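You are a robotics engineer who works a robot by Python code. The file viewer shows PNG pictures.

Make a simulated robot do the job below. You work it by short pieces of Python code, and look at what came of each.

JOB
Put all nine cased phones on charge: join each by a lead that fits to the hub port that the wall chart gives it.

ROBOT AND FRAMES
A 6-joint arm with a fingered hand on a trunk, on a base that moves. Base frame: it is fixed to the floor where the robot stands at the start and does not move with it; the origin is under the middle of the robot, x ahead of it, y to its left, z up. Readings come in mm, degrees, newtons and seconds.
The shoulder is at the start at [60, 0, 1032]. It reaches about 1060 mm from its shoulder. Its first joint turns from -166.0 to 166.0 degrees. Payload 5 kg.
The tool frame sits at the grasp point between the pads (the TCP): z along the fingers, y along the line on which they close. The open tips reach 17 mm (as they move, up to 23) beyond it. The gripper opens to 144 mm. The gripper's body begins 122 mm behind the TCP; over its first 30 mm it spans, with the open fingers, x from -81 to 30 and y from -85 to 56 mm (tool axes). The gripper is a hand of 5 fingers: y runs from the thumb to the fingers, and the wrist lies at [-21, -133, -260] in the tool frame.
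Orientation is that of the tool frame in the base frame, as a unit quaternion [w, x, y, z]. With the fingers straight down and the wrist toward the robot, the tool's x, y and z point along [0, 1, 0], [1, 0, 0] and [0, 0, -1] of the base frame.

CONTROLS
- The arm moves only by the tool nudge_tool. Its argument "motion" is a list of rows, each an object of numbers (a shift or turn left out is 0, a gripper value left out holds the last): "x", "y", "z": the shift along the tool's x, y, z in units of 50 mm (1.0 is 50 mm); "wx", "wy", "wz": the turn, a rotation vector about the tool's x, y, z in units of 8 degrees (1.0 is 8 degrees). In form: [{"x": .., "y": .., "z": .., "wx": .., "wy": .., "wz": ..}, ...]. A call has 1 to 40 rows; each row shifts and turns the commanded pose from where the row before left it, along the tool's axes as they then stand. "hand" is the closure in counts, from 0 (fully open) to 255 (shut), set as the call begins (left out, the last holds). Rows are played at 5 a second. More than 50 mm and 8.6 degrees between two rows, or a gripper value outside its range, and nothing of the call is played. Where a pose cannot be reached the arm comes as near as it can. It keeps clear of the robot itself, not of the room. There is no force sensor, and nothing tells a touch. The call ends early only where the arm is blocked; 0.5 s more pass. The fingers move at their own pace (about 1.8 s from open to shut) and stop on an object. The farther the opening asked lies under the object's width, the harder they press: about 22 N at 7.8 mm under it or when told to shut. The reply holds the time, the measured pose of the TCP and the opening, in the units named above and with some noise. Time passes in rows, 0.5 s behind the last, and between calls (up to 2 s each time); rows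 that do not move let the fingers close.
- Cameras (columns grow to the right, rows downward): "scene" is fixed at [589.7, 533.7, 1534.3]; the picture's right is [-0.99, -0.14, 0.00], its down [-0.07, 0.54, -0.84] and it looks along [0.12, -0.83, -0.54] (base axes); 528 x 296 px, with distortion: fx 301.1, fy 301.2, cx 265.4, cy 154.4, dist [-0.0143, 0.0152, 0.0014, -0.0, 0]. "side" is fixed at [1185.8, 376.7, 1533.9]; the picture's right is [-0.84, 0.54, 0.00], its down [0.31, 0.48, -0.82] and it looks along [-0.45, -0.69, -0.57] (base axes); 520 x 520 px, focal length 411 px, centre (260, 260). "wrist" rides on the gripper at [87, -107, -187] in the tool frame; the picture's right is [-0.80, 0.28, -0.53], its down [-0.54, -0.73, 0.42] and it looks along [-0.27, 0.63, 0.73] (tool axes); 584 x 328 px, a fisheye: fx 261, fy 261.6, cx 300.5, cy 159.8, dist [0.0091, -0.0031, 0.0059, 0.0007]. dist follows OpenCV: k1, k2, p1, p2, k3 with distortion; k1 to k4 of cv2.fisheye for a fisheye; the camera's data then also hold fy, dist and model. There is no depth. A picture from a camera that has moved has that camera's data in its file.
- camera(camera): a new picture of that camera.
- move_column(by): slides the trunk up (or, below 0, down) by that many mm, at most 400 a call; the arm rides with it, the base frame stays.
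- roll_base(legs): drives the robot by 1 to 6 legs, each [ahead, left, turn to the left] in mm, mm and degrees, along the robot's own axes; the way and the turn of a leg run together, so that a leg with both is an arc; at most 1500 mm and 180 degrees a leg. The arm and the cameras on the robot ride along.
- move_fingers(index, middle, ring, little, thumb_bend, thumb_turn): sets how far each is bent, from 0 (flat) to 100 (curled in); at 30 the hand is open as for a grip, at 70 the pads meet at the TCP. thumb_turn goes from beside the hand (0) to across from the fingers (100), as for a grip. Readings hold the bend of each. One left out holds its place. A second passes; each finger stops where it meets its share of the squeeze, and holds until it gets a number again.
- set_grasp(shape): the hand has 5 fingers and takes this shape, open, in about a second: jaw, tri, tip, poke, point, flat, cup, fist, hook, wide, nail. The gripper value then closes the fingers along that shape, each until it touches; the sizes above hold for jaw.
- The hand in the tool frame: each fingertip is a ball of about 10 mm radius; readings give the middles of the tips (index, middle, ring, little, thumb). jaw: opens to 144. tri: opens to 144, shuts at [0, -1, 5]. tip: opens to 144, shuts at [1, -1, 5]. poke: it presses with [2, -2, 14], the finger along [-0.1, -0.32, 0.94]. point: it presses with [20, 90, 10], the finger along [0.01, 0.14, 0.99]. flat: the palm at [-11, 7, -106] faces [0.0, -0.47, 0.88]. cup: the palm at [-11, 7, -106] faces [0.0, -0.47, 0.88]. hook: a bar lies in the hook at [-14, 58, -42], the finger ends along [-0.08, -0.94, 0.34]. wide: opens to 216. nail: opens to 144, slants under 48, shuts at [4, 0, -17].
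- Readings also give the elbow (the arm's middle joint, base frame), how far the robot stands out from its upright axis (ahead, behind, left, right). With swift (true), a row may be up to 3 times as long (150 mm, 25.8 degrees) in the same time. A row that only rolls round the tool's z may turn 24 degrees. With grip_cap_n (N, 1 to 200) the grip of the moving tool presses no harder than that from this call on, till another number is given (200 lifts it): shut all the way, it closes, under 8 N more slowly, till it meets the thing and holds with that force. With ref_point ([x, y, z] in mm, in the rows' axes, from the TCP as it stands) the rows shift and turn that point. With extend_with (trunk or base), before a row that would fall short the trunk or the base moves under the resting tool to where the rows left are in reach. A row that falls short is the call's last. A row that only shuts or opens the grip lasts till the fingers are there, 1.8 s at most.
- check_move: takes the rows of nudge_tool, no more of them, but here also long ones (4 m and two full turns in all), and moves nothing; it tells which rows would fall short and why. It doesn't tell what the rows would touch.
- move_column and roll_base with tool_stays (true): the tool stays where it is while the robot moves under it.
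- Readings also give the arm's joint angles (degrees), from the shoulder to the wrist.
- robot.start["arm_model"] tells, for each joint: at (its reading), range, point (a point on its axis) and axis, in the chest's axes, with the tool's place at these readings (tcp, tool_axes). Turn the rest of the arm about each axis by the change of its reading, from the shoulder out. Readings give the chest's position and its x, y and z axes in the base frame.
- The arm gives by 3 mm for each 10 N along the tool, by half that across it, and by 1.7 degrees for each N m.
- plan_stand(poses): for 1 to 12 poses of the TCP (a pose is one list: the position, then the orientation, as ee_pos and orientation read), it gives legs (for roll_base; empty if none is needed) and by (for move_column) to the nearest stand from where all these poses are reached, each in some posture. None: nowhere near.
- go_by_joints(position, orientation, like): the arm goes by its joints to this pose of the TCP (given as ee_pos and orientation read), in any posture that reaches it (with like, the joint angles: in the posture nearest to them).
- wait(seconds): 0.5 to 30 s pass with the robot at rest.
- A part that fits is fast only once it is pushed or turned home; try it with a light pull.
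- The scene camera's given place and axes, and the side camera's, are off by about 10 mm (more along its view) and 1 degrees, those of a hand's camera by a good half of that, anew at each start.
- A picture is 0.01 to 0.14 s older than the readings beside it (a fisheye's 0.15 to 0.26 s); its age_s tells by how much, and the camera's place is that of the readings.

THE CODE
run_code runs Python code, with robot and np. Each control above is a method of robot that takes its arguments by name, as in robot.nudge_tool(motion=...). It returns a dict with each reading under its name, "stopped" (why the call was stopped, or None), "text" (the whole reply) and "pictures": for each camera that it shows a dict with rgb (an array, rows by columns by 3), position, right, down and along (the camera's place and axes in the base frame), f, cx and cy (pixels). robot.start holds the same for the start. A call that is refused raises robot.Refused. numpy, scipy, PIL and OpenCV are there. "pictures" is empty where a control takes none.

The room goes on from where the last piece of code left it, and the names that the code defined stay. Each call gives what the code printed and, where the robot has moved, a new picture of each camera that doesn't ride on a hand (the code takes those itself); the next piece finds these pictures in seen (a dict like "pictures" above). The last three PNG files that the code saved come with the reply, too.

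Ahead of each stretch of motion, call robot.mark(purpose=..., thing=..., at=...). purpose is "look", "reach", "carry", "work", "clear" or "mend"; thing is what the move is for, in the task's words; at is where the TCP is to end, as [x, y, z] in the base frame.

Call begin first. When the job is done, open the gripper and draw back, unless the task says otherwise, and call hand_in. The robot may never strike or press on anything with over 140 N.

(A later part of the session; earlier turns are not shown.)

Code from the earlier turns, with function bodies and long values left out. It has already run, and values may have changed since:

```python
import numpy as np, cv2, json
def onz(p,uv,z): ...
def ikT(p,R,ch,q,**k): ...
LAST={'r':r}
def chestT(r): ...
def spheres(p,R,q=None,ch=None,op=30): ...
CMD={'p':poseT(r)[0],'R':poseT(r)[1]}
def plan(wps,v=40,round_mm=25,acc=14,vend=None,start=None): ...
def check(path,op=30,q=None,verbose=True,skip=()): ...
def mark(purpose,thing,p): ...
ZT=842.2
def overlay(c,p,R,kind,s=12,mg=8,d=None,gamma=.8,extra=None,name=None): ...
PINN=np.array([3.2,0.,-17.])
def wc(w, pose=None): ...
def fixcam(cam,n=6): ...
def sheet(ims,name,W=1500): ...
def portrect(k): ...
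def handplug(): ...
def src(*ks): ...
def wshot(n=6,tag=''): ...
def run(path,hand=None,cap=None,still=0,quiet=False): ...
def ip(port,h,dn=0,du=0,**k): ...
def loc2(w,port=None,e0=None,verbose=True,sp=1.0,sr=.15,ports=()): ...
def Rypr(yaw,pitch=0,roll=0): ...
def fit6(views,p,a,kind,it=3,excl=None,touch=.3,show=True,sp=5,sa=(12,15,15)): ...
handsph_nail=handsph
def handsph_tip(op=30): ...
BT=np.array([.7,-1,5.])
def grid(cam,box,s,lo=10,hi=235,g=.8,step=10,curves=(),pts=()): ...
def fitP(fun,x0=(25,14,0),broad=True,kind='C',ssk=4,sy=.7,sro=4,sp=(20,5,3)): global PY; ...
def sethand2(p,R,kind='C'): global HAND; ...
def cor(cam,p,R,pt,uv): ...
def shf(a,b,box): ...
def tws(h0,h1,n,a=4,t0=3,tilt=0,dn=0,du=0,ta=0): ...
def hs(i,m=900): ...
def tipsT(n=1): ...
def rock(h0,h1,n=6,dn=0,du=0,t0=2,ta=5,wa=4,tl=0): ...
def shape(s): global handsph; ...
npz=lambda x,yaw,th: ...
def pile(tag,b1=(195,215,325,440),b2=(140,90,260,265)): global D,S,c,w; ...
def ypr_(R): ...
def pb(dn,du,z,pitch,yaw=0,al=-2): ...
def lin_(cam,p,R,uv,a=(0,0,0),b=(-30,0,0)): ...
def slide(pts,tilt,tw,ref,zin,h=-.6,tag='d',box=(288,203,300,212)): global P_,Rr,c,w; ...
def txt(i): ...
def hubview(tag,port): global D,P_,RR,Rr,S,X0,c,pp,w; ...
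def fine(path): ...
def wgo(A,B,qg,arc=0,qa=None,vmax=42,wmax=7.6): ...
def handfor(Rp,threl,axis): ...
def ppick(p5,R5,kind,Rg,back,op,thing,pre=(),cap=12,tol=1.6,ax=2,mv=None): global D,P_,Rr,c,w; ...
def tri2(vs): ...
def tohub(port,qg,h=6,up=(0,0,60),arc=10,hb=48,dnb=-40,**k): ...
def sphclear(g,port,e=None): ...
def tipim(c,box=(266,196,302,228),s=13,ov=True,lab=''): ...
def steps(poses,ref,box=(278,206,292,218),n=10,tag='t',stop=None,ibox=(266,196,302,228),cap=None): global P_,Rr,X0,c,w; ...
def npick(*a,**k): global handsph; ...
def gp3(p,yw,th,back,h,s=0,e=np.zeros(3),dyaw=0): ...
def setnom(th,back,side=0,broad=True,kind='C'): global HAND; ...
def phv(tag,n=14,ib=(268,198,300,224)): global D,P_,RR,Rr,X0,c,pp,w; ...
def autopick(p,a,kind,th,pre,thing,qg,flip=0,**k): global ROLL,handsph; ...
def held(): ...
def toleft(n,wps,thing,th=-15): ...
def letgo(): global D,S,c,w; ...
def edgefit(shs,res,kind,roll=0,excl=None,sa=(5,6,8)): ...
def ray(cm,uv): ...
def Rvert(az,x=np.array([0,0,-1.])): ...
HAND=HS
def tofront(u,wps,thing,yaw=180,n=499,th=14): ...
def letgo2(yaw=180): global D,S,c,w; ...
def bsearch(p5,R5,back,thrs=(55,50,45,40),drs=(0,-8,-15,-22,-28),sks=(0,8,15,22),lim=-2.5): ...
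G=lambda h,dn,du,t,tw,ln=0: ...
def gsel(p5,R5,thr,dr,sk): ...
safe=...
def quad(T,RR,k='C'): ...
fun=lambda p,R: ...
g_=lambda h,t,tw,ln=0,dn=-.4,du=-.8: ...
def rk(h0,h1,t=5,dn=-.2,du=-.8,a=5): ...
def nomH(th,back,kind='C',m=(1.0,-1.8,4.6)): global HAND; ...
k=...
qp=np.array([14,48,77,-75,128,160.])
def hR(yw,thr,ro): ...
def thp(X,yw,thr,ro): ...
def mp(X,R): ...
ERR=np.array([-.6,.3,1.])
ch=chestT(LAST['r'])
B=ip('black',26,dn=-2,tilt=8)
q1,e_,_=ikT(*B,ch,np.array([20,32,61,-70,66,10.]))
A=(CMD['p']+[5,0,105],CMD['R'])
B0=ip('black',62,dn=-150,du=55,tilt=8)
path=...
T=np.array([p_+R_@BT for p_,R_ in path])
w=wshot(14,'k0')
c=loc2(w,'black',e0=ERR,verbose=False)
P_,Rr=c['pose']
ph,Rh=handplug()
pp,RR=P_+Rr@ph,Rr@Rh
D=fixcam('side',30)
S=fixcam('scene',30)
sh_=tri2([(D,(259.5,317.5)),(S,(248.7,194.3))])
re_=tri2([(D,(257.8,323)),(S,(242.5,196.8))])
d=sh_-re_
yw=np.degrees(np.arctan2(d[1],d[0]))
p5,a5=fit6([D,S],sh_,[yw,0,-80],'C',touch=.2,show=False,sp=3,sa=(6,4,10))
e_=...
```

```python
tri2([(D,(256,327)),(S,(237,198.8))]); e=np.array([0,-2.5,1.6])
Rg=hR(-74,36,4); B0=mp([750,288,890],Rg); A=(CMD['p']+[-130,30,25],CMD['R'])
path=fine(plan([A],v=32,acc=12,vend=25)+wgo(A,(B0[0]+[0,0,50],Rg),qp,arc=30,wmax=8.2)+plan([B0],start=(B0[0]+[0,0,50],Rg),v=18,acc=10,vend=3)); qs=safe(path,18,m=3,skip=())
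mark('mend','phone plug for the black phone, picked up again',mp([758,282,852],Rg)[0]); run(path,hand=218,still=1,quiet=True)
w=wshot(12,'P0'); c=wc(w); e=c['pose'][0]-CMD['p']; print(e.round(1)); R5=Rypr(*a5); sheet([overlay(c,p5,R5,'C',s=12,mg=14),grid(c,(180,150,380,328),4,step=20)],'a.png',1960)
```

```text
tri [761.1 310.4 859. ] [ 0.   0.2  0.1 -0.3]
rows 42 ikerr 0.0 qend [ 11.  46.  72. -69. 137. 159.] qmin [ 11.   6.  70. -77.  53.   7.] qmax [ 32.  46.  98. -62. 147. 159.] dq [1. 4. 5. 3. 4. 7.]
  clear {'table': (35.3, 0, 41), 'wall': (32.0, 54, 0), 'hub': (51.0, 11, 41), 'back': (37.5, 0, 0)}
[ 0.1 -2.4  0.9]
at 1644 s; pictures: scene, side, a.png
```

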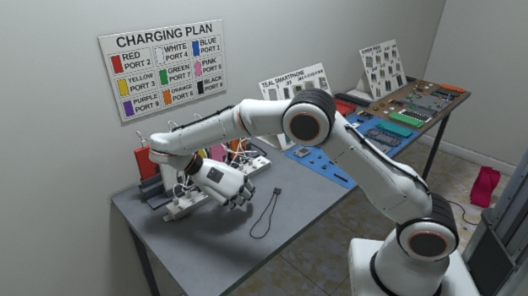

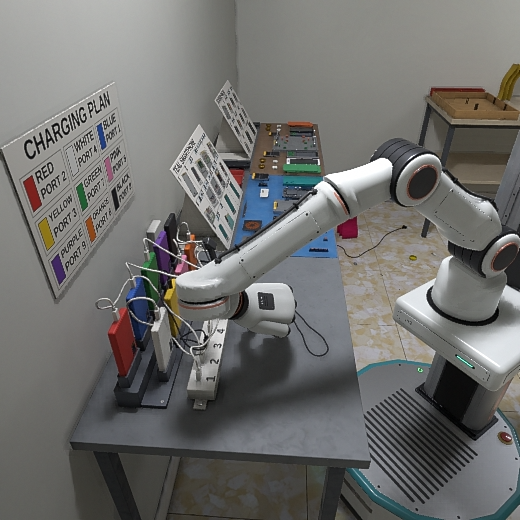

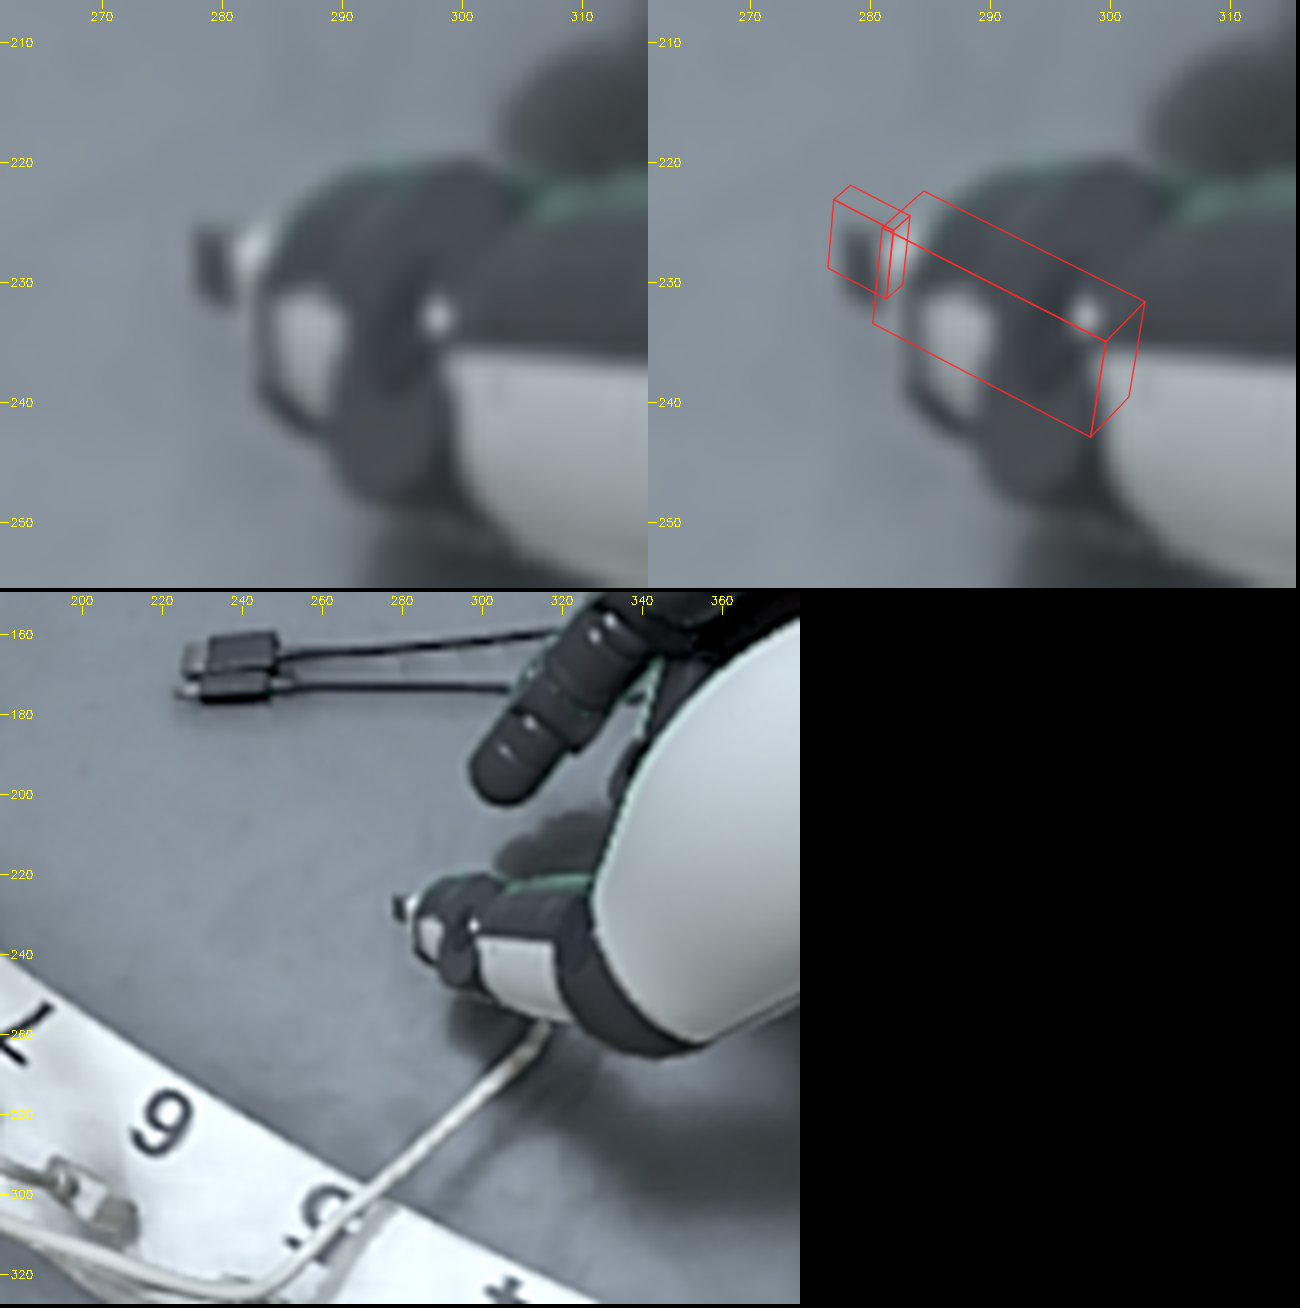

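```python
Dp,Sp=D,S; sh_=tri2([(c,(282.6,229.2)),(Dp,(259.5,317.5)),(Sp,(248.7,194.3))]); R5=Rypr(-95,12,-72); p5=sh_.copy(); Xp=p5-R5[:,0]*14.5; print(Xp)
for yw_,ro in ((-90,0),(-85,0),(-85,6),(-80,0),(-90,8)):
    e_,wo,qs=check([mp([Xp[0],Xp[1],853.5],hR(yw_,36,ro))],18,verbose=False); print(yw_,ro,round(e_),qs[0].round(0),{k:v[:2] for k,v in wo.items() if v[0]<60})
Rg=hR(-85,35,4); path=fine(plan([mp([Xp[0],Xp[1]+2,872],Rg),mp([Xp[0],Xp[1]+1,860],Rg)],v=12,acc=6,vend=2,round_mm=6)); safe(path,18,m=2,skip=()); run(path,hand=222,quiet=True,still=1)
w=wshot(12,'P1'); c=wc(w); e=c['pose'][0]-CMD['p']; f=np.array(LAST['r']['fingertips']); B=f[[0,4]]@c['pose'][1].T+c['pose'][0]; print(e.round(1),B.round(1).tolist()); sheet([overlay(c,p5,R5,'C',s=16,mg=10)],'a.png',1960)
```

```text
tri [757.8 268.7 849.8] [-0.4 -0.9 -0.9  0.5 -1.5  1.1]
[759.03 282.82 852.78]
-90 0 0 [ 16.  59.  55. -78. 158. 149.] {'table': (-1.0, 11), 'hub': (22.5, 14), 'front': (8.6, 74), 'back': (30.8, 96)}
-85 0 0 [ 15.  57.  58. -76. 152. 151.] {'table': (-1.0, 11), 'hub': (23.5, 14), 'front': (15.3, 96), 'back': (45.0, 96)}
-85 6 0 [ 14.  52.  65. -64. 137. 166.] {'table': (-1.3, 0), 'hub': (26.8, 14), 'front': (39.9, 96)}
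-80 0 0 [ 13.  55.  62. -74. 146. 153.] {'table': (-1.0, 11), 'hub': (24.8, 14), 'front': (24.8, 96)}
-90 8 0 [ 15.  52.  65. -61. 136. 171.] {'table': (-2.0, 0), 'hub': (27.0, 14), 'front': (39.3, 74)}
rows 8 ikerr 0.0 qend [ 15.  53.  63. -67. 142. 161.] qmin [ 11.  46.  63. -69. 137. 159.] qmax [ 15.  53.  71. -67. 144. 161.] dq [1. 1. 2. 1. 1. 1.]
  clear {'table': (6.0, 0, 7), 'hub': (27.4, 14, 7), 'front': (39.2, 96, 7), 'back': (63.7, 96, 7)}
[-0.1 -3.   0.2] [[737.0, 281.9, 858.2], [777.9, 283.8, 860.2]]
at 1646 s; pictures: scene, side, a.png
```

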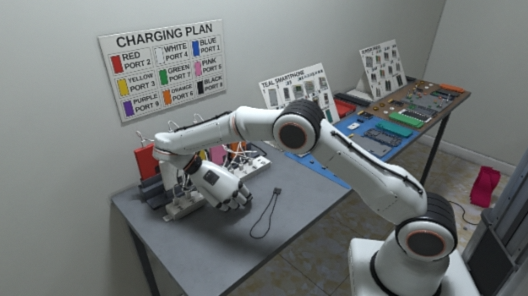

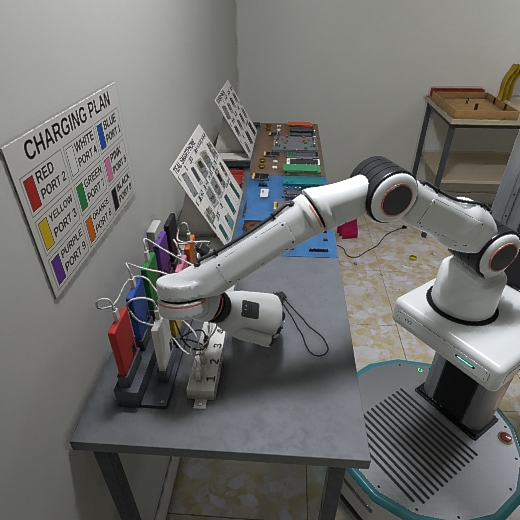

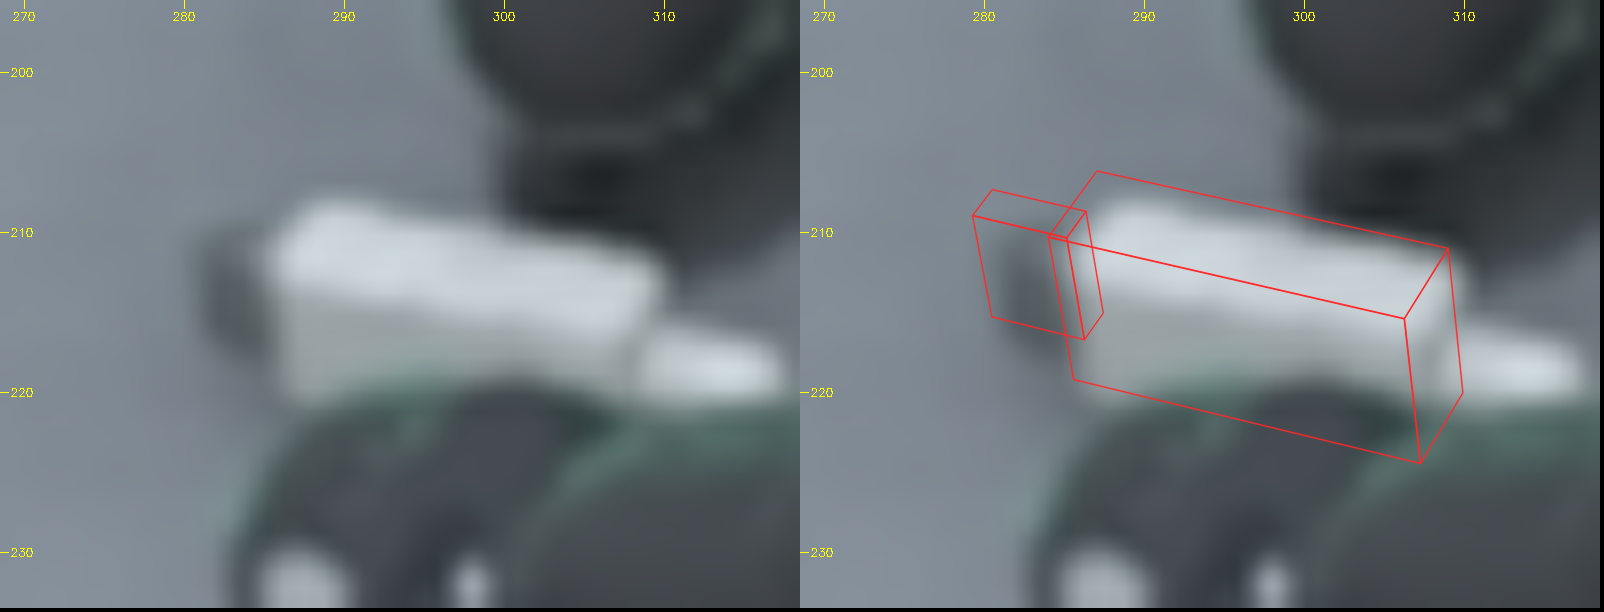

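```python
from scipy.optimize import least_squares
def rs(v):
    p,R=v[:3],Rypr(*v[3:]); return np.r_[cor(c,p,R,(0,0,0),(286.4,214.3))/.5,cor(c,p,R,(-23.2,0,0),(309,217.6))/.6,cor(c,p,R,(-31,0,0),(317,218.7))/.6,cor(Dp,p,R,(0,0,0),(259.5,317.5))/.8,cor(Dp,p,R,(-23.2,0,0),(257.8,323))/.8,cor(Sp,p,R,(0,0,0),(248.7,194.3))/1.,cor(Sp,p,R,(-23.2,0,0),(242.5,196.8))/.8,(v[5]+72)/3,(v[2]-848.6)/.7]
v=least_squares(rs,np.r_[p5,-93,12,-72]).x; print(v.round(1)); p5,R5=v[:3],Rypr(*v[3:]); Xp=p5-R5[:,0]*15.5; print(Xp.round(1)); o0=overlay(c,p5,R5,'C',s=12,mg=6)
Rg=hR(-86,35,2); path=fine(plan([mp([Xp[0]+.8,Xp[1],853.3],Rg)],v=6,acc=4,vend=2)); check(path,16); run(path,hand=228,quiet=True,still=1)
w1=wshot(6,'P2'); c1=wc(w1); f=np.array(LAST['r']['fingertips']); B=f[[0,4]]@c1['pose'][1].T+c1['pose'][0]; print((c1['pose'][0]-CMD['p']).round(1),B.round(1).tolist())
run([],hand=255,cap=3,still=4,quiet=True); run([],cap=11,still=1,quiet=True); print(held())
run(fine(plan([(CMD['p']+[2,0,22],CMD['R'])],v=12,acc=7,vend=3)),quiet=True)
w=wshot(12,'P3'); c=wc(w); P_,Rr=c['pose']; f=np.array(LAST['r']['fingertips']); print(held(),f[0],f[4])
setnom(46,15.5,1.5); ph,Rh=handplug(); sheet([o0,overlay(c1,p5,R5,'C',s=12,mg=6),overlay(c,P_+Rr@ph,Rr@Rh,'C',s=16,mg=8)],'a.png',1960)
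```

```text
[758.7 269.  848.8 -90.1  11.5 -72. ]
[758.7 284.2 851.9]
rows 4 ikerr 0.0 qend [ 15.  55.  60. -70. 147. 156.] qmin [ 15.  53.  60. -70. 143. 156.] qmax [ 15.  55.  63. -68. 147. 160.] dq [0. 1. 1. 1. 2. 2.]
  clear {'table': (0.1, 11, 3), 'hub': (24.7, 14, 3), 'front': (24.2, 96, 3), 'back': (50.0, 96, 3)}
[-0.4 -2.4  1.8] [[738.9, 283.6, 854.3], [776.2, 284.8, 855.0]]
24.6
15.200000000000001 [2.7 6.9 5.6] [-1.  -8.3  5. ]
at 1652 s; pictures: scene, side, a.png
```

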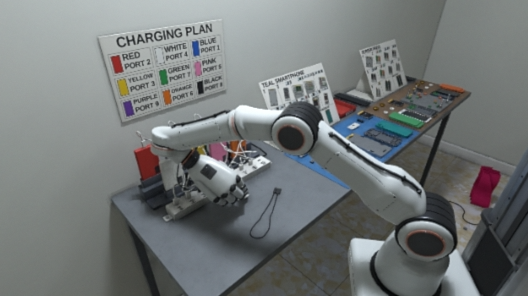

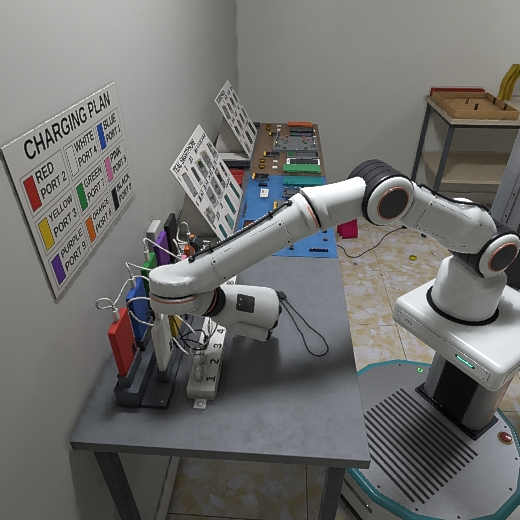

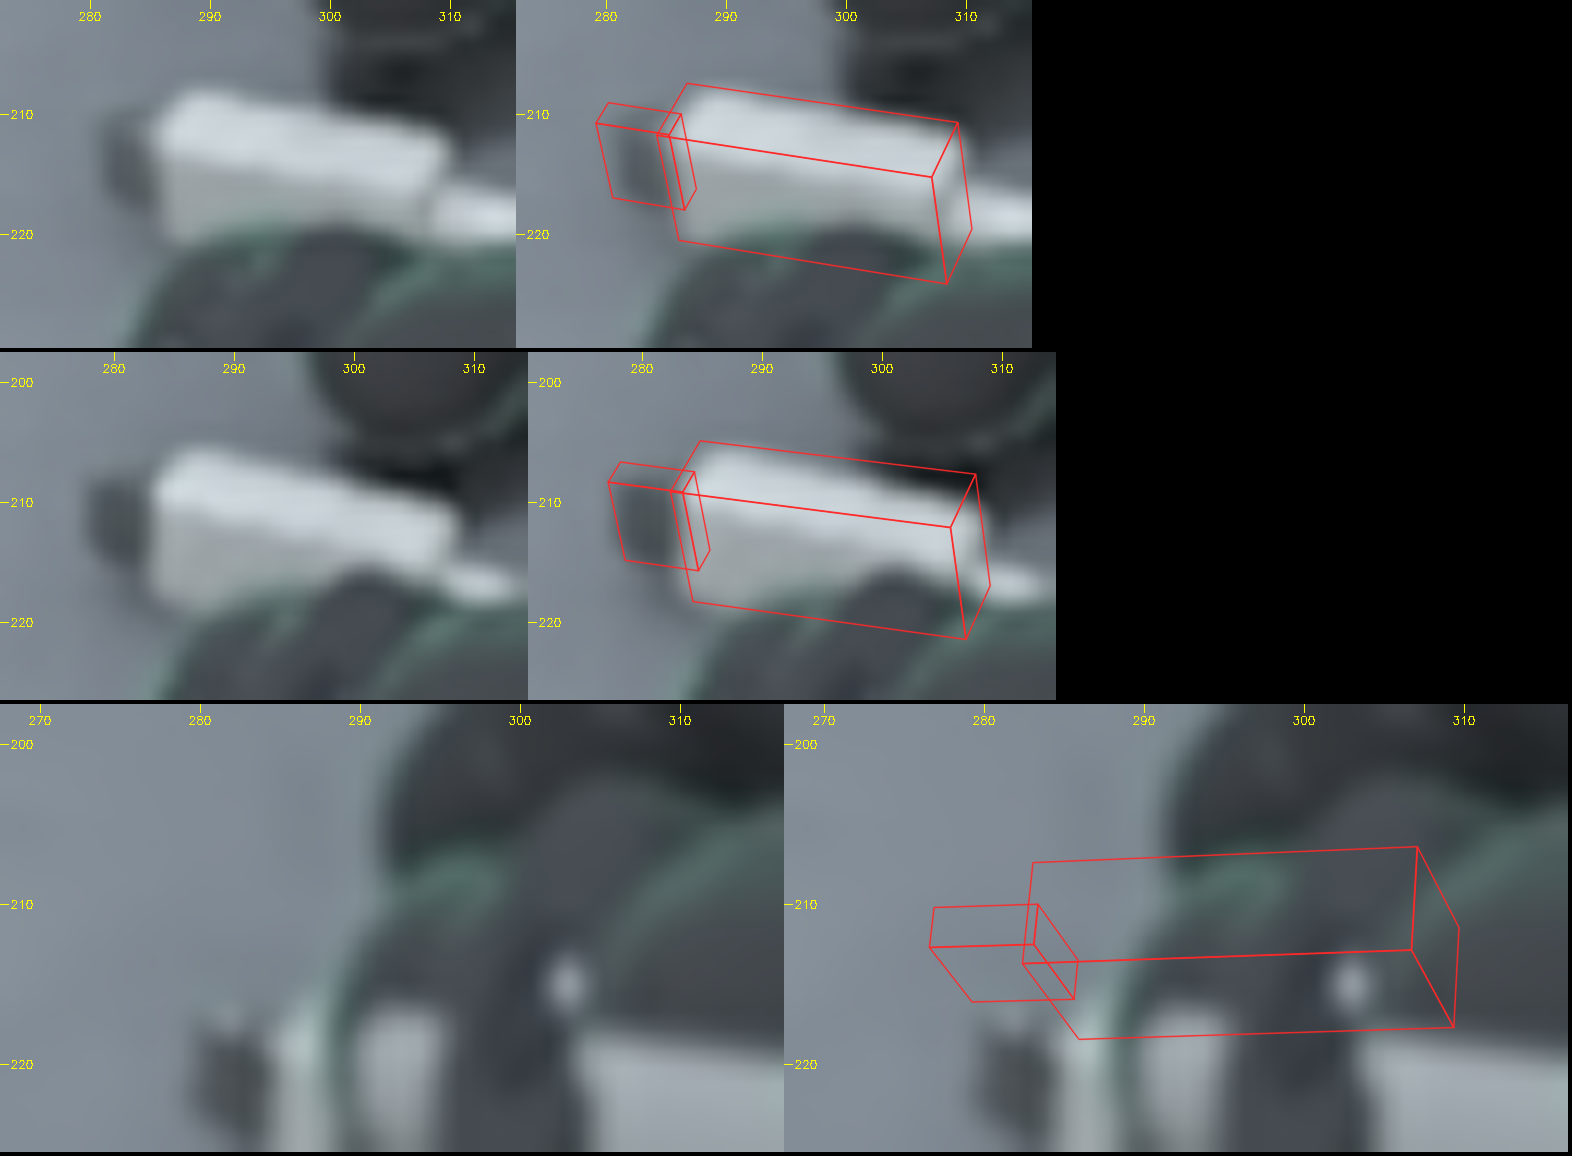

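```python
path=fine(plan([(CMD['p']+[-22,0,32],hR(-82,28,3))],v=20,acc=9,vend=5)); mark('mend','phone plug for the black phone, taken with the nails',path[-1][0]); run(path,quiet=True); shape('nail')
g=gp3(p5,-84,27,13,8.5); hv=(g[0]-g[1][:,2]*24+[-4,0,8],g[1]); path=fine(plan([hv],v=16,acc=8,vend=3)); safe(path,22,m=3,skip=()); run([],hand=214,cap=5,still=2,quiet=True); run(path,quiet=True,still=1)
w=wshot(12,'Q0'); c=wc(w); e=c['pose'][0]-CMD['p']; print(e.round(1),LAST['r']['fingertips'][0],LAST['r']['fingertips'][4]); sheet([overlay(c,p5,R5,'C',s=16,mg=12)],'a.png',1960)
```

```text
rows 5 ikerr 0.0 qend [ 15.  48.  69. -61. 135. 156.] qmin [ 15.  44.  69. -65. 135. 154.] qmax [ 15.  48.  70. -61. 141. 156.] dq [0. 1. 0. 1. 2. 1.]
  clear {'table': (25.7, 0, 4), 'hub': (19.4, 14, 4), 'front': (59.1, 74, 4)}
[-0.6 -3.   0.7] [3.4, 22.2, -16.1] [3.3, -23.0, -17.8]
at 1659 s; pictures: scene, side, a.png
```

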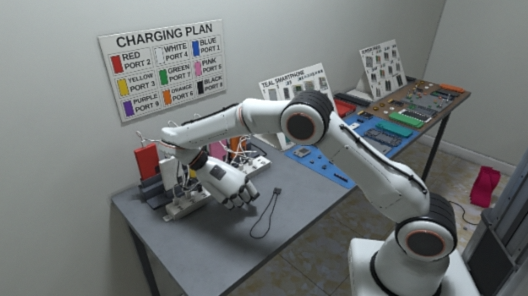

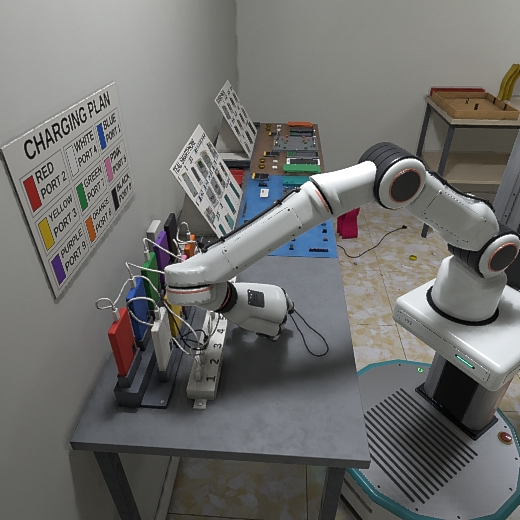

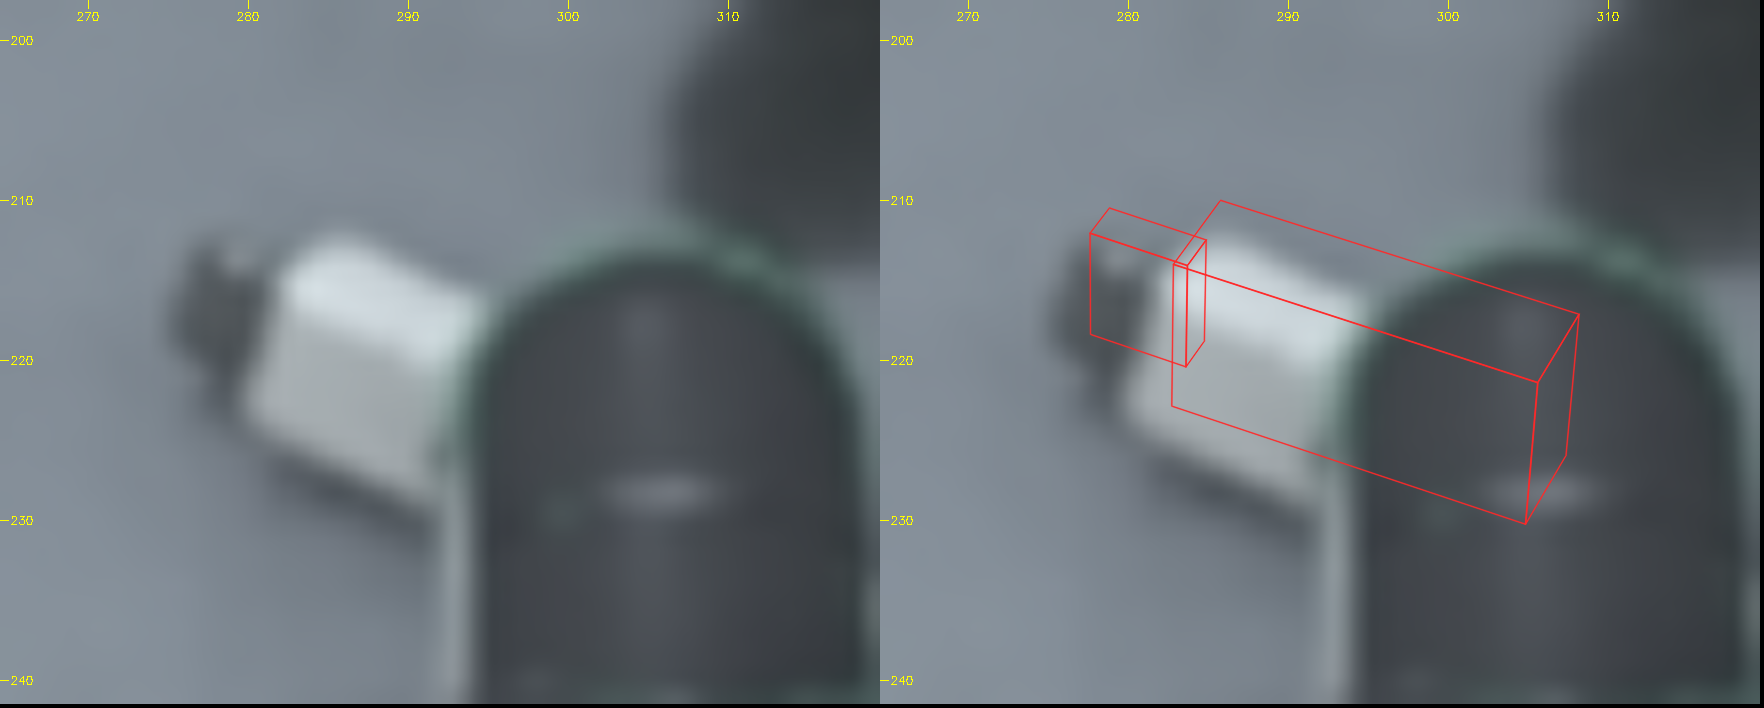

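```python
a_=np.ravel(onz(c,(282.8,218),ZT+6.5)); b_=np.ravel(onz(c,(296.6,224),ZT+6.5)); yw=np.degrees(np.arctan2(*(a_-b_)[[1,0]])); p5=a_; R5=Rypr(yw,0,-65); print(a_,yw); o0=overlay(c,p5,R5,'C',s=10,mg=6)
g=gp3(p5,yw,25,13,8,0,np.array([e[0],e[1],0]),dyaw=-86-yw); path=fine(plan([(g[0]+[0,0,12],g[1]),g],v=12,acc=7,vend=3,round_mm=6)); check(path,18); run(path,hand=220,still=1,quiet=True); w1=wshot(5,'Q1'); c1=wc(w1); print((c1['pose'][0]-CMD['p']).round(1))
run([],hand=255,cap=6,still=4,quiet=True); print(held()); w2=wshot(4,'Q2')
run(fine(plan([(CMD['p']+[0,0,8],CMD['R']),(CMD['p']+[2,0,24],CMD['R'])],v=9,acc=6,vend=3)),quiet=True,cap=8)
w=wshot(12,'Q3'); c=wc(w); P_,Rr=c['pose']; f=np.array(LAST['r']['fingertips']); print(held(),f[0],f[4])
setnom(25,13,3.5); ph,Rh=handplug(); sheet([o0,overlay(c1,p5,R5,'C',s=10,mg=6),overlay(wc(w2),p5,R5,'C',s=10,mg=6),overlay(c,P_+Rr@ph,Rr@Rh,'C',s=16,mg=8)],'a.png',1960)
```

```text
[760.73 268.39 848.7 ] -90.15567813470958
rows 5 ikerr 0.0 qend [ 17.  51.  68. -57. 131. 158.] qmin [ 16.  48.  68. -60. 131. 156.] qmax [ 17.  51.  69. -57. 134. 158.] dq [1. 1. 1. 1. 1. 1.]
  clear {'table': (-4.2, 0, 4), 'hub': (6.7, 14, 3), 'front': (30.8, 98, 4), 'back': (59.5, 96, 4)}
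[ 0.1 -3.6  1.7]
25.8
25.799999999999997 [  5.5  10.2 -15. ] [  2.2 -15.6 -18. ]
at 1665 s; pictures: scene, side, a.png
```

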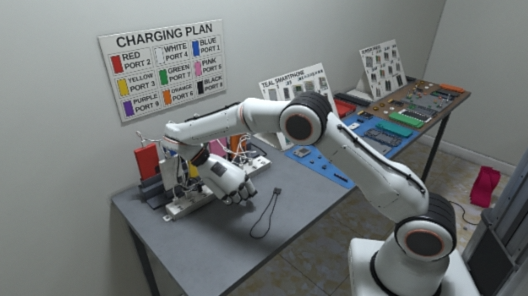

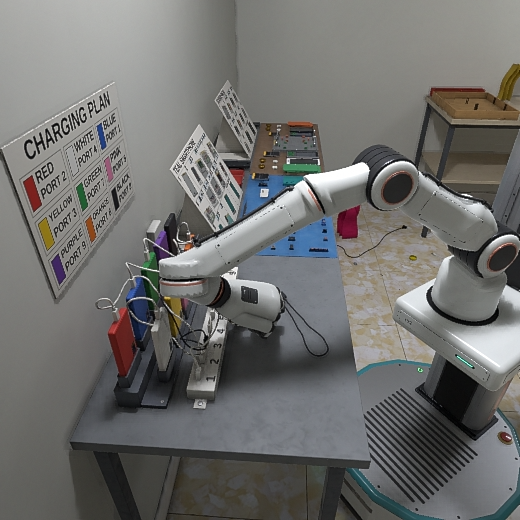

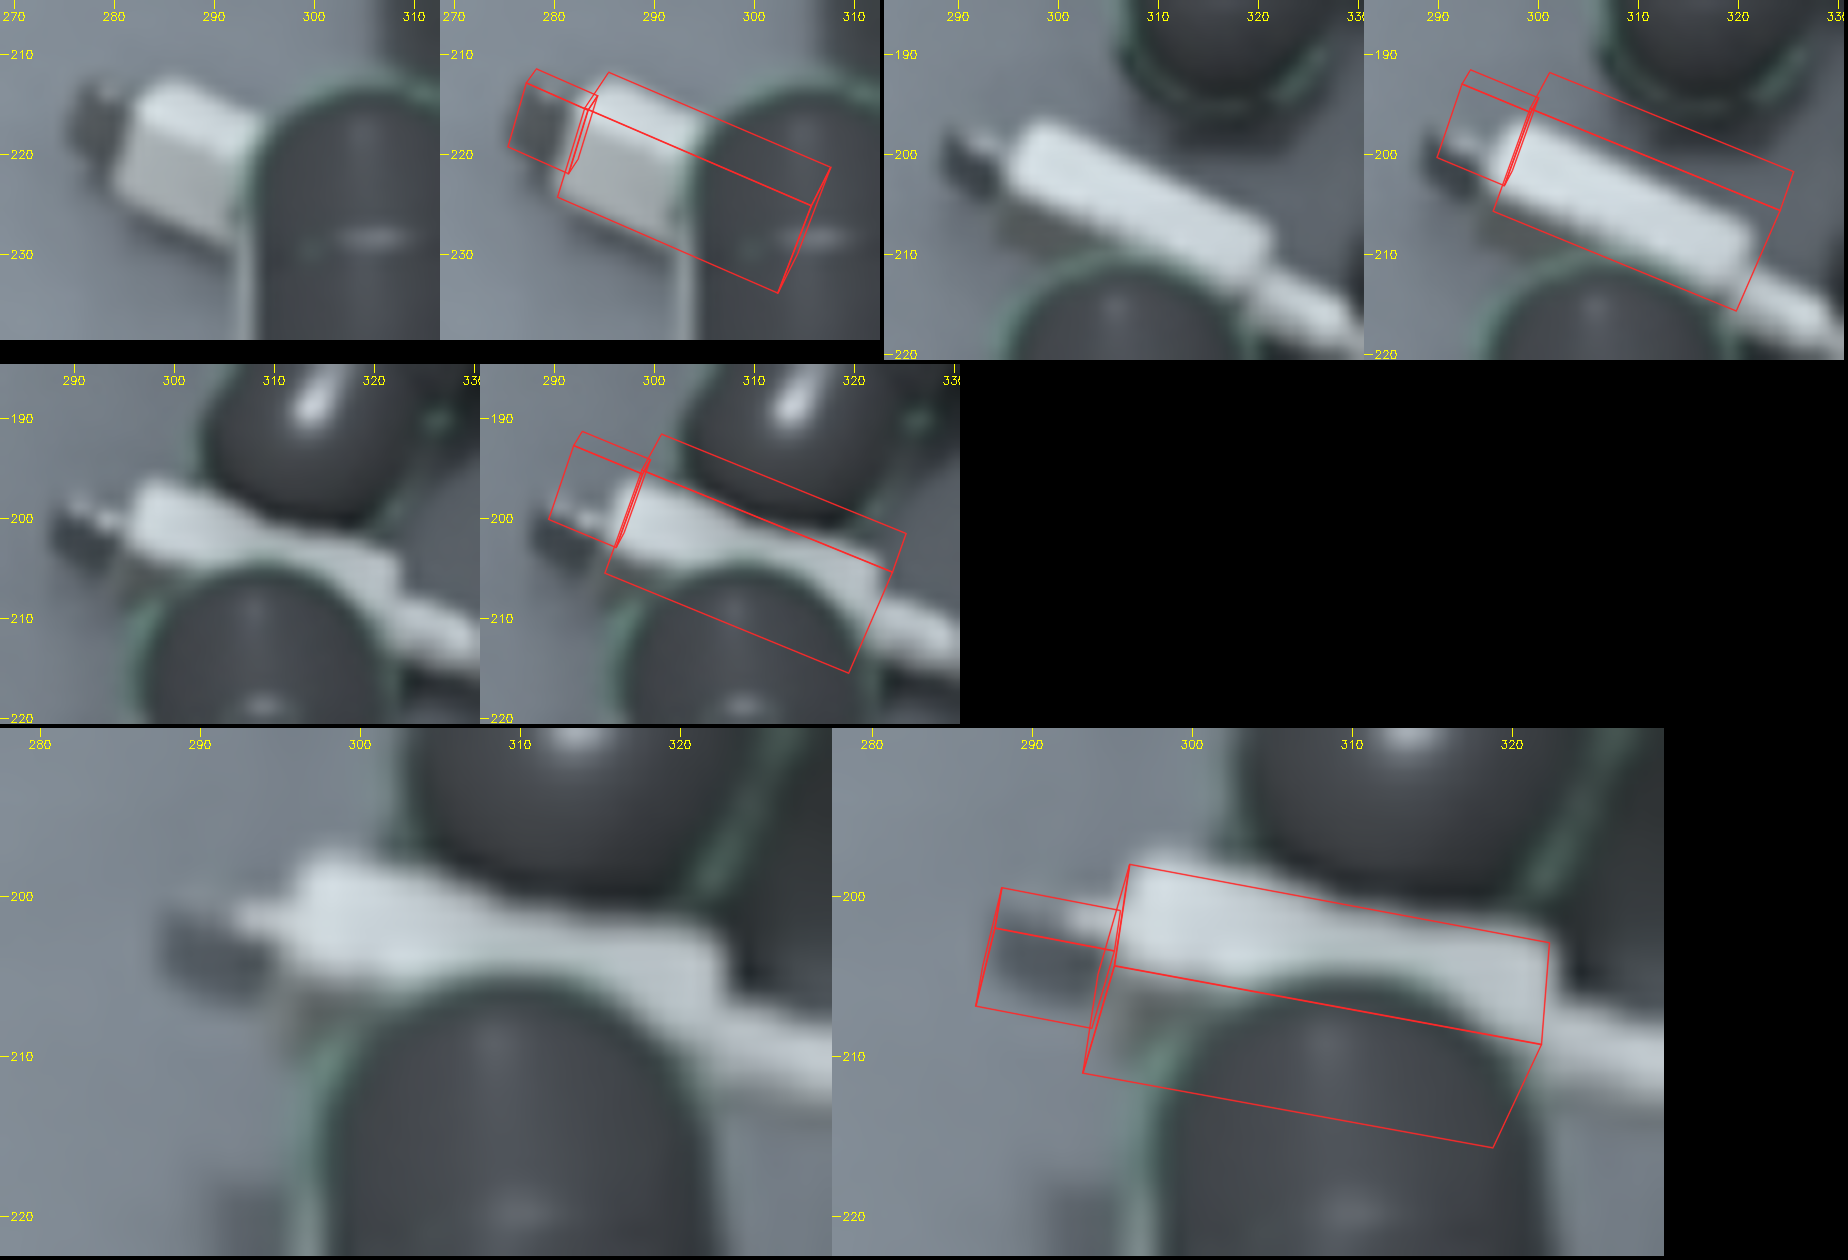

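```python
setnom(25,13,3); port='black'; ERR=np.array([.6,0,2.]); ch=chestT(LAST['r']); B=ip('black',24,dn=-2,tilt=14)
q1,e_,_=ikT(*B,ch,np.array([32,27,74,-70,54,6.])); print(q1.round(0),e_)
for h,t in ((0,14),(0,9),(-4,0),(-10,0)): e_,wo,qs=check([ip('black',h,tilt=t)],6,q=q1,verbose=False); print(h,t,round(e_),qs[0].round(0),{k:v[:2] for k,v in wo.items() if v[0]<45})
A=(CMD['p']+[10,-25,115],CMD['R']); B0=ip('black',62,dn=-150,du=55,tilt=20)
path=fine(plan([A],v=24,acc=9,vend=16)+wgo(A,B0,q1,arc=0,vmax=30,wmax=8)+plan([ip('black',72,dn=-70,du=25,tilt=20),ip('black',55,dn=-12,du=3,tilt=17),B],start=B0,v=20,acc=10,vend=4,round_mm=18)); qs=safe(path,6,m=3,skip=('table',))
mark('carry','phone plug to the black phone',ip('black',3)[0]); k=len(path)-14; run(path[:k],cap=9,quiet=True); print(held()); assert held()>22
run(path[k:],still=1,quiet=True)
w=wshot(14,'k0'); c=loc2(w,'black',e0=ERR,verbose=False); D=fixcam('side',16); S=fixcam('scene',12); P_,Rr=c['pose']; ph,Rh=handplug(); pp,RR=P_+Rr@ph,Rr@Rh; print(c['err'].round(1),held(),LAST['r']['fingertips'][0],LAST['r']['fingertips'][4])
sheet([grid(c,(245,170,345,240),9,g=.7,curves=[portrect('black')]),overlay(c,pp,RR,'C',s=12,mg=6,gamma=.7),grid(D,(130,180,270,320),5,step=20,curves=[portrect('black')]),grid(S,(180,80,290,190),6,step=20),overlay(D,pp,RR,'C',s=12,mg=6)],'a.png',1960)
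```

```text
[ 28.  27.  83. -92.  55.  26.] 0.004023100407096653
0 14 0 [ 28.  29.  84. -94.  54.  30.] {'wall': (15.4, 6), 'front': (34.6, 14), 'back': (4.9, 11)}
0 9 0 [  27.   30.   85. -100.   58.   30.] {'wall': (15.4, 6), 'front': (33.9, 14), 'back': (4.9, 11)}
-4 0 0 [  25.   33.   86. -111.   65.   31.] {'wall': (15.4, 6), 'front': (28.3, 14), 'back': (1.1, 11)}
-10 0 0 [  25.   33.   86. -111.   65.   32.] {'wall': (15.4, 6), 'front': (22.4, 14), 'back': (-3.7, 11)}
rows 51 ikerr 5.6 qend [ 28.  27.  83. -92.  55.  26.] qmin [ 15.   3.  60. -92.  55.  21.] qmax [ 29.  49. 107. -61. 164. 153.] dq [1. 3. 3. 6. 6. 7.]
  clear {'table': (27.2, 0, 0), 'wall': (17.4, 6, 50), 'hub': (16.2, 14, 0), 'front': (50.2, 73, 0), 'back': (28.5, 11, 50)}
Traceback (most recent call last):
  File "code910", line 5, in <module>
    path=fine(plan([A],v=24,acc=9,vend=16)+wgo(A,B0,q1,arc=0,vmax=30,wmax=8)+plan([ip('black',72,dn=-70,du=25,tilt=20),ip('black',55,dn=-12,du=3,tilt=17),B],start=B0,v=20,acc=10,vend=4,round_mm=18)); qs=safe(path,6,m=3,skip=('table',))
                                                                                                                                                                                                           ~~~~^^^^^^^^^^^^^^^^^^^^^^^^^^^^
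  File "code812", line 11, in safe
    assert e_<1 and dq<36 and all(x[0]>m for k,x in wo.items() if k not in skip),(e_,dq); return qs
           ^^^^^^^^^^^^^^^^^^^^^^^^^^^^^^^^^^^^^^^^^^^^^^^^^^^^^^^^^^^^^^^^^^^^^
AssertionError: (np.float64(5.615394425541925), np.float64(6.625842441917939))
at 1665 s; pictures: none, as the robot has not moved
```

```python
RA=hR(-72,22,18); A=(np.array([780,250,985.])-RA@PINN,RA)
path=fine(plan([A],v=22,acc=9,vend=16)+wgo(A,B0,q1,arc=0,vmax=30,wmax=8)+plan([ip('black',72,dn=-70,du=25,tilt=20),ip('black',55,dn=-12,du=3,tilt=17),B],start=B0,v=20,acc=10,vend=4,round_mm=18)); qs=safe(path,6,m=3,skip=('table',))
mark('carry','phone plug to the black phone',ip('black',3)[0]); k=len(path)-14; run(path[:k],cap=9,quiet=True); print(held()); assert held()>22
run(path[k:],still=1,quiet=True)
w=wshot(14,'k0'); c=loc2(w,'black',e0=ERR,verbose=False); D=fixcam('side',16); S=fixcam('scene',12); P_,Rr=c['pose']; ph,Rh=handplug(); pp,RR=P_+Rr@ph,Rr@Rh; print(c['err'].round(1),held(),LAST['r']['fingertips'][0],LAST['r']['fingertips'][4])
sheet([grid(c,(245,170,345,240),9,g=.7,curves=[portrect('black')]),overlay(c,pp,RR,'C',s=12,mg=6,gamma=.7),grid(D,(130,180,270,320),5,step=20,curves=[portrect('black')]),grid(S,(180,80,290,190),6,step=20),overlay(D,pp,RR,'C',s=12,mg=6)],'a.png',1960)
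```

```text
rows 51 ikerr 0.0 qend [ 28.  27.  83. -92.  55.  26.] qmin [ 17.   3.  68. -92.  55.  21.] qmax [ 29.  48. 107. -55. 134. 156.] dq [1. 4. 3. 3. 3. 6.]
  clear {'table': (27.2, 0, 0), 'wall': (17.4, 6, 50), 'hub': (16.6, 14, 0), 'front': (54.5, 73, 0), 'back': (28.5, 11, 50)}
24.0
[1.6 0.1 2.4] 25.6 [5.5, 10.2, -15.0] [3.1, -15.4, -18.0]
at 1676 s; pictures: scene, side, a.png
```

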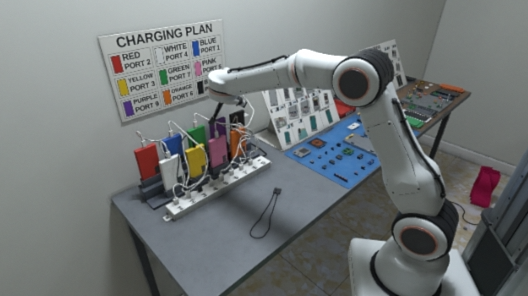

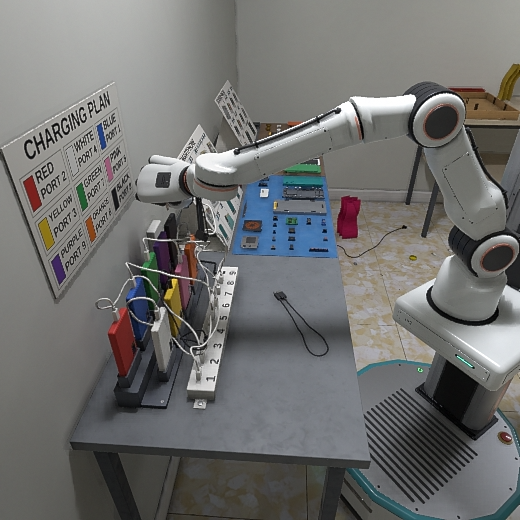

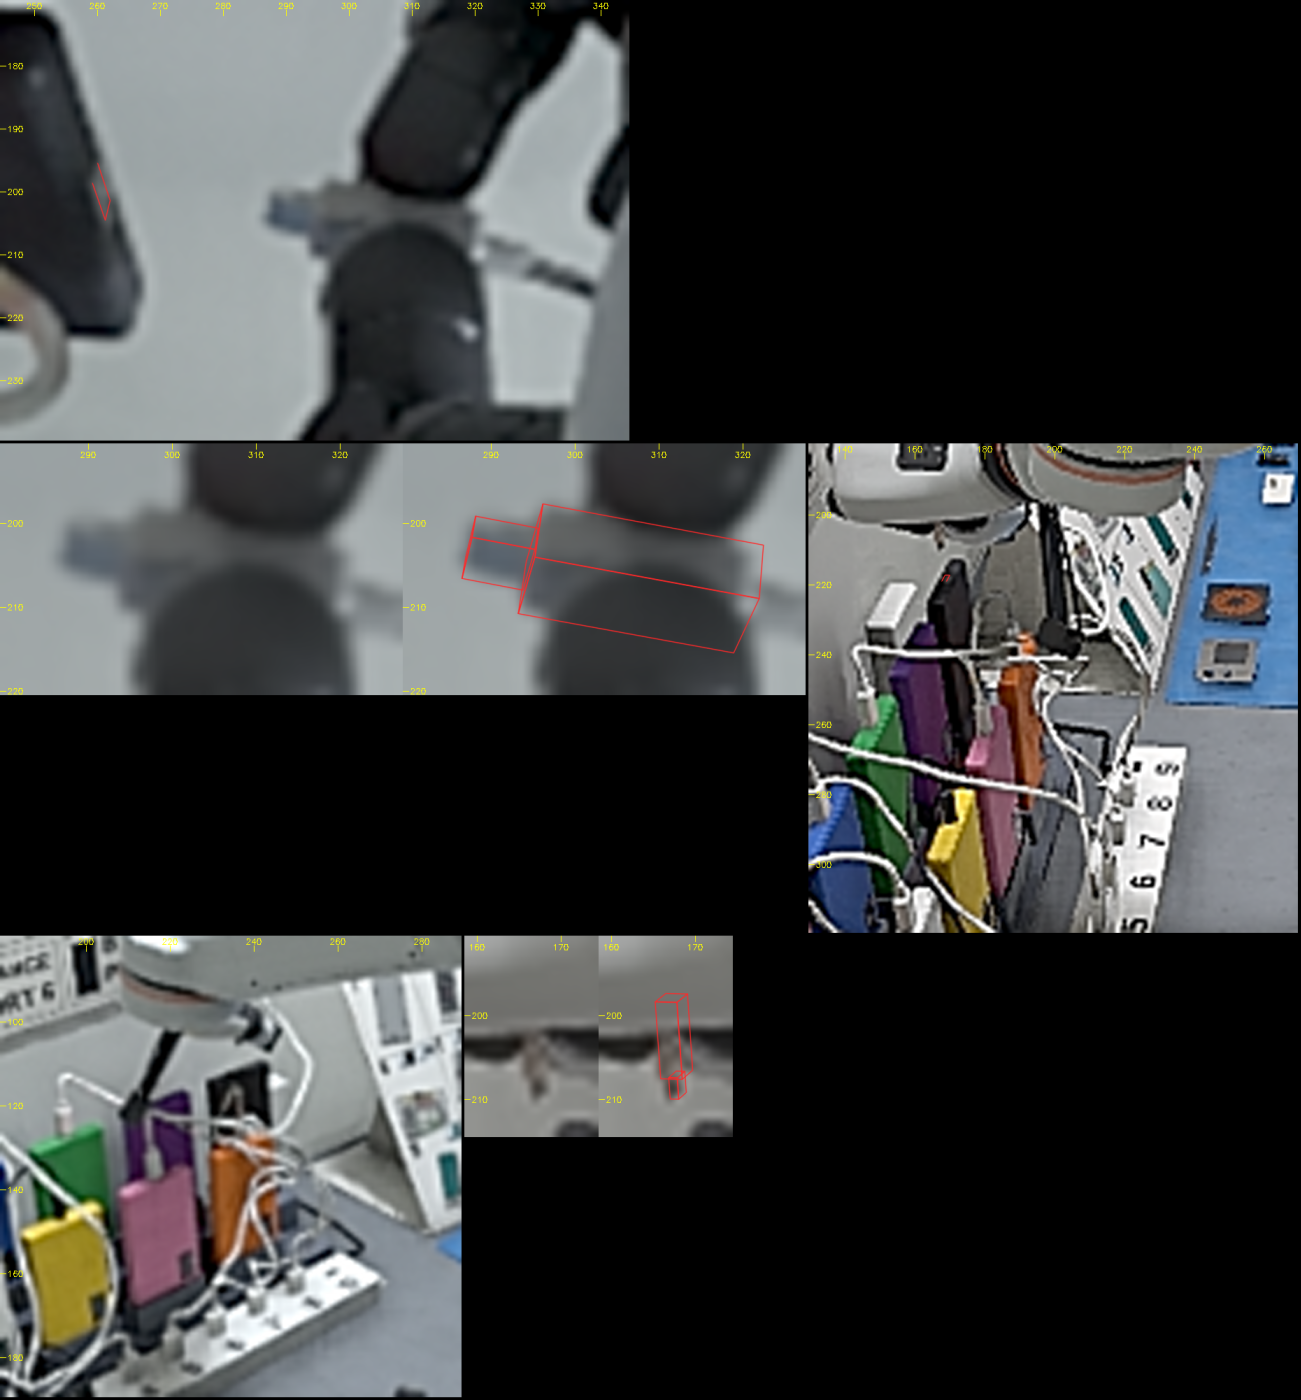

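```python
fun=lambda p,R:np.r_[cor(c,p,R,(6.5,-4,-1.2),(287.8,199.7))/.5,cor(c,p,R,(6.5,4,1.2),(286.5,205.4))/.6,cor(c,p,R,(0,-5.6,-3.1),(296,198.3))/.6,cor(c,p,R,(0,5.6,3.1),(293.7,209.8))/.7,cor(c,p,R,(-23,-5.6,-3.1),(320.8,202))/.9,cor(D,p,R,(6.5,0,0),(167.4,209.2))/.6]
pp,RR=fitP(fun,x0=(27,13,3),broad=True,kind='C',ssk=3,sy=.7,sro=5,sp=(8,3,3)); sethand2(pp,RR,'C'); print(HAND['tip'].round(1)); o0=overlay(c,pp,RR,'C',s=12,mg=5)
ERR=np.array([1.3,.1,2.3]); path=fine(plan([ip('black',14,dn=-.5,tilt=13),ip('black',4,du=.8,tilt=11)],v=12,acc=7,vend=3,round_mm=8)); check(path,5); run(path,still=1,quiet=True)
sheet(phv('k1',ib=(274,188,306,216))+[o0,grid(c,(200,130,400,328),3,g=.7,step=20)],'a.png',1960)
```

```text
th,back,side,skew,roll,dy [28.3 12.9  3.2 -0.3 -5.6  0.3] sd [3.  0.3 1.3 2.3 4.8 0.7] res [-0.1 -0.6  0.5  0.9 -0.5 -0.6 -0.2  0.2  1.3  0.6  0.6  0.5]
[19.8 -5.2 -4.7]
rows 5 ikerr 0.0 qend [ 28.  32.  78. -90.  61.  22.] qmin [ 28.  28.  78. -91.  56.  21.] qmax [ 28.  32.  82. -88.  61.  25.] dq [0. 1. 2. 2. 2. 2.]
  clear {'wall': (13.5, 6, 4), 'front': (40.1, 14, 4), 'back': (9.4, 11, 4), 'sock': (54.4, 0, 4)}
k1 tip [0.3 0.3 4.5] err [ 1.8 -0.3  2.9] [5.5, 10.2, -15.0] [3.1, -15.4, -18.0]
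at 1678 s; pictures: scene, side, a.png
```

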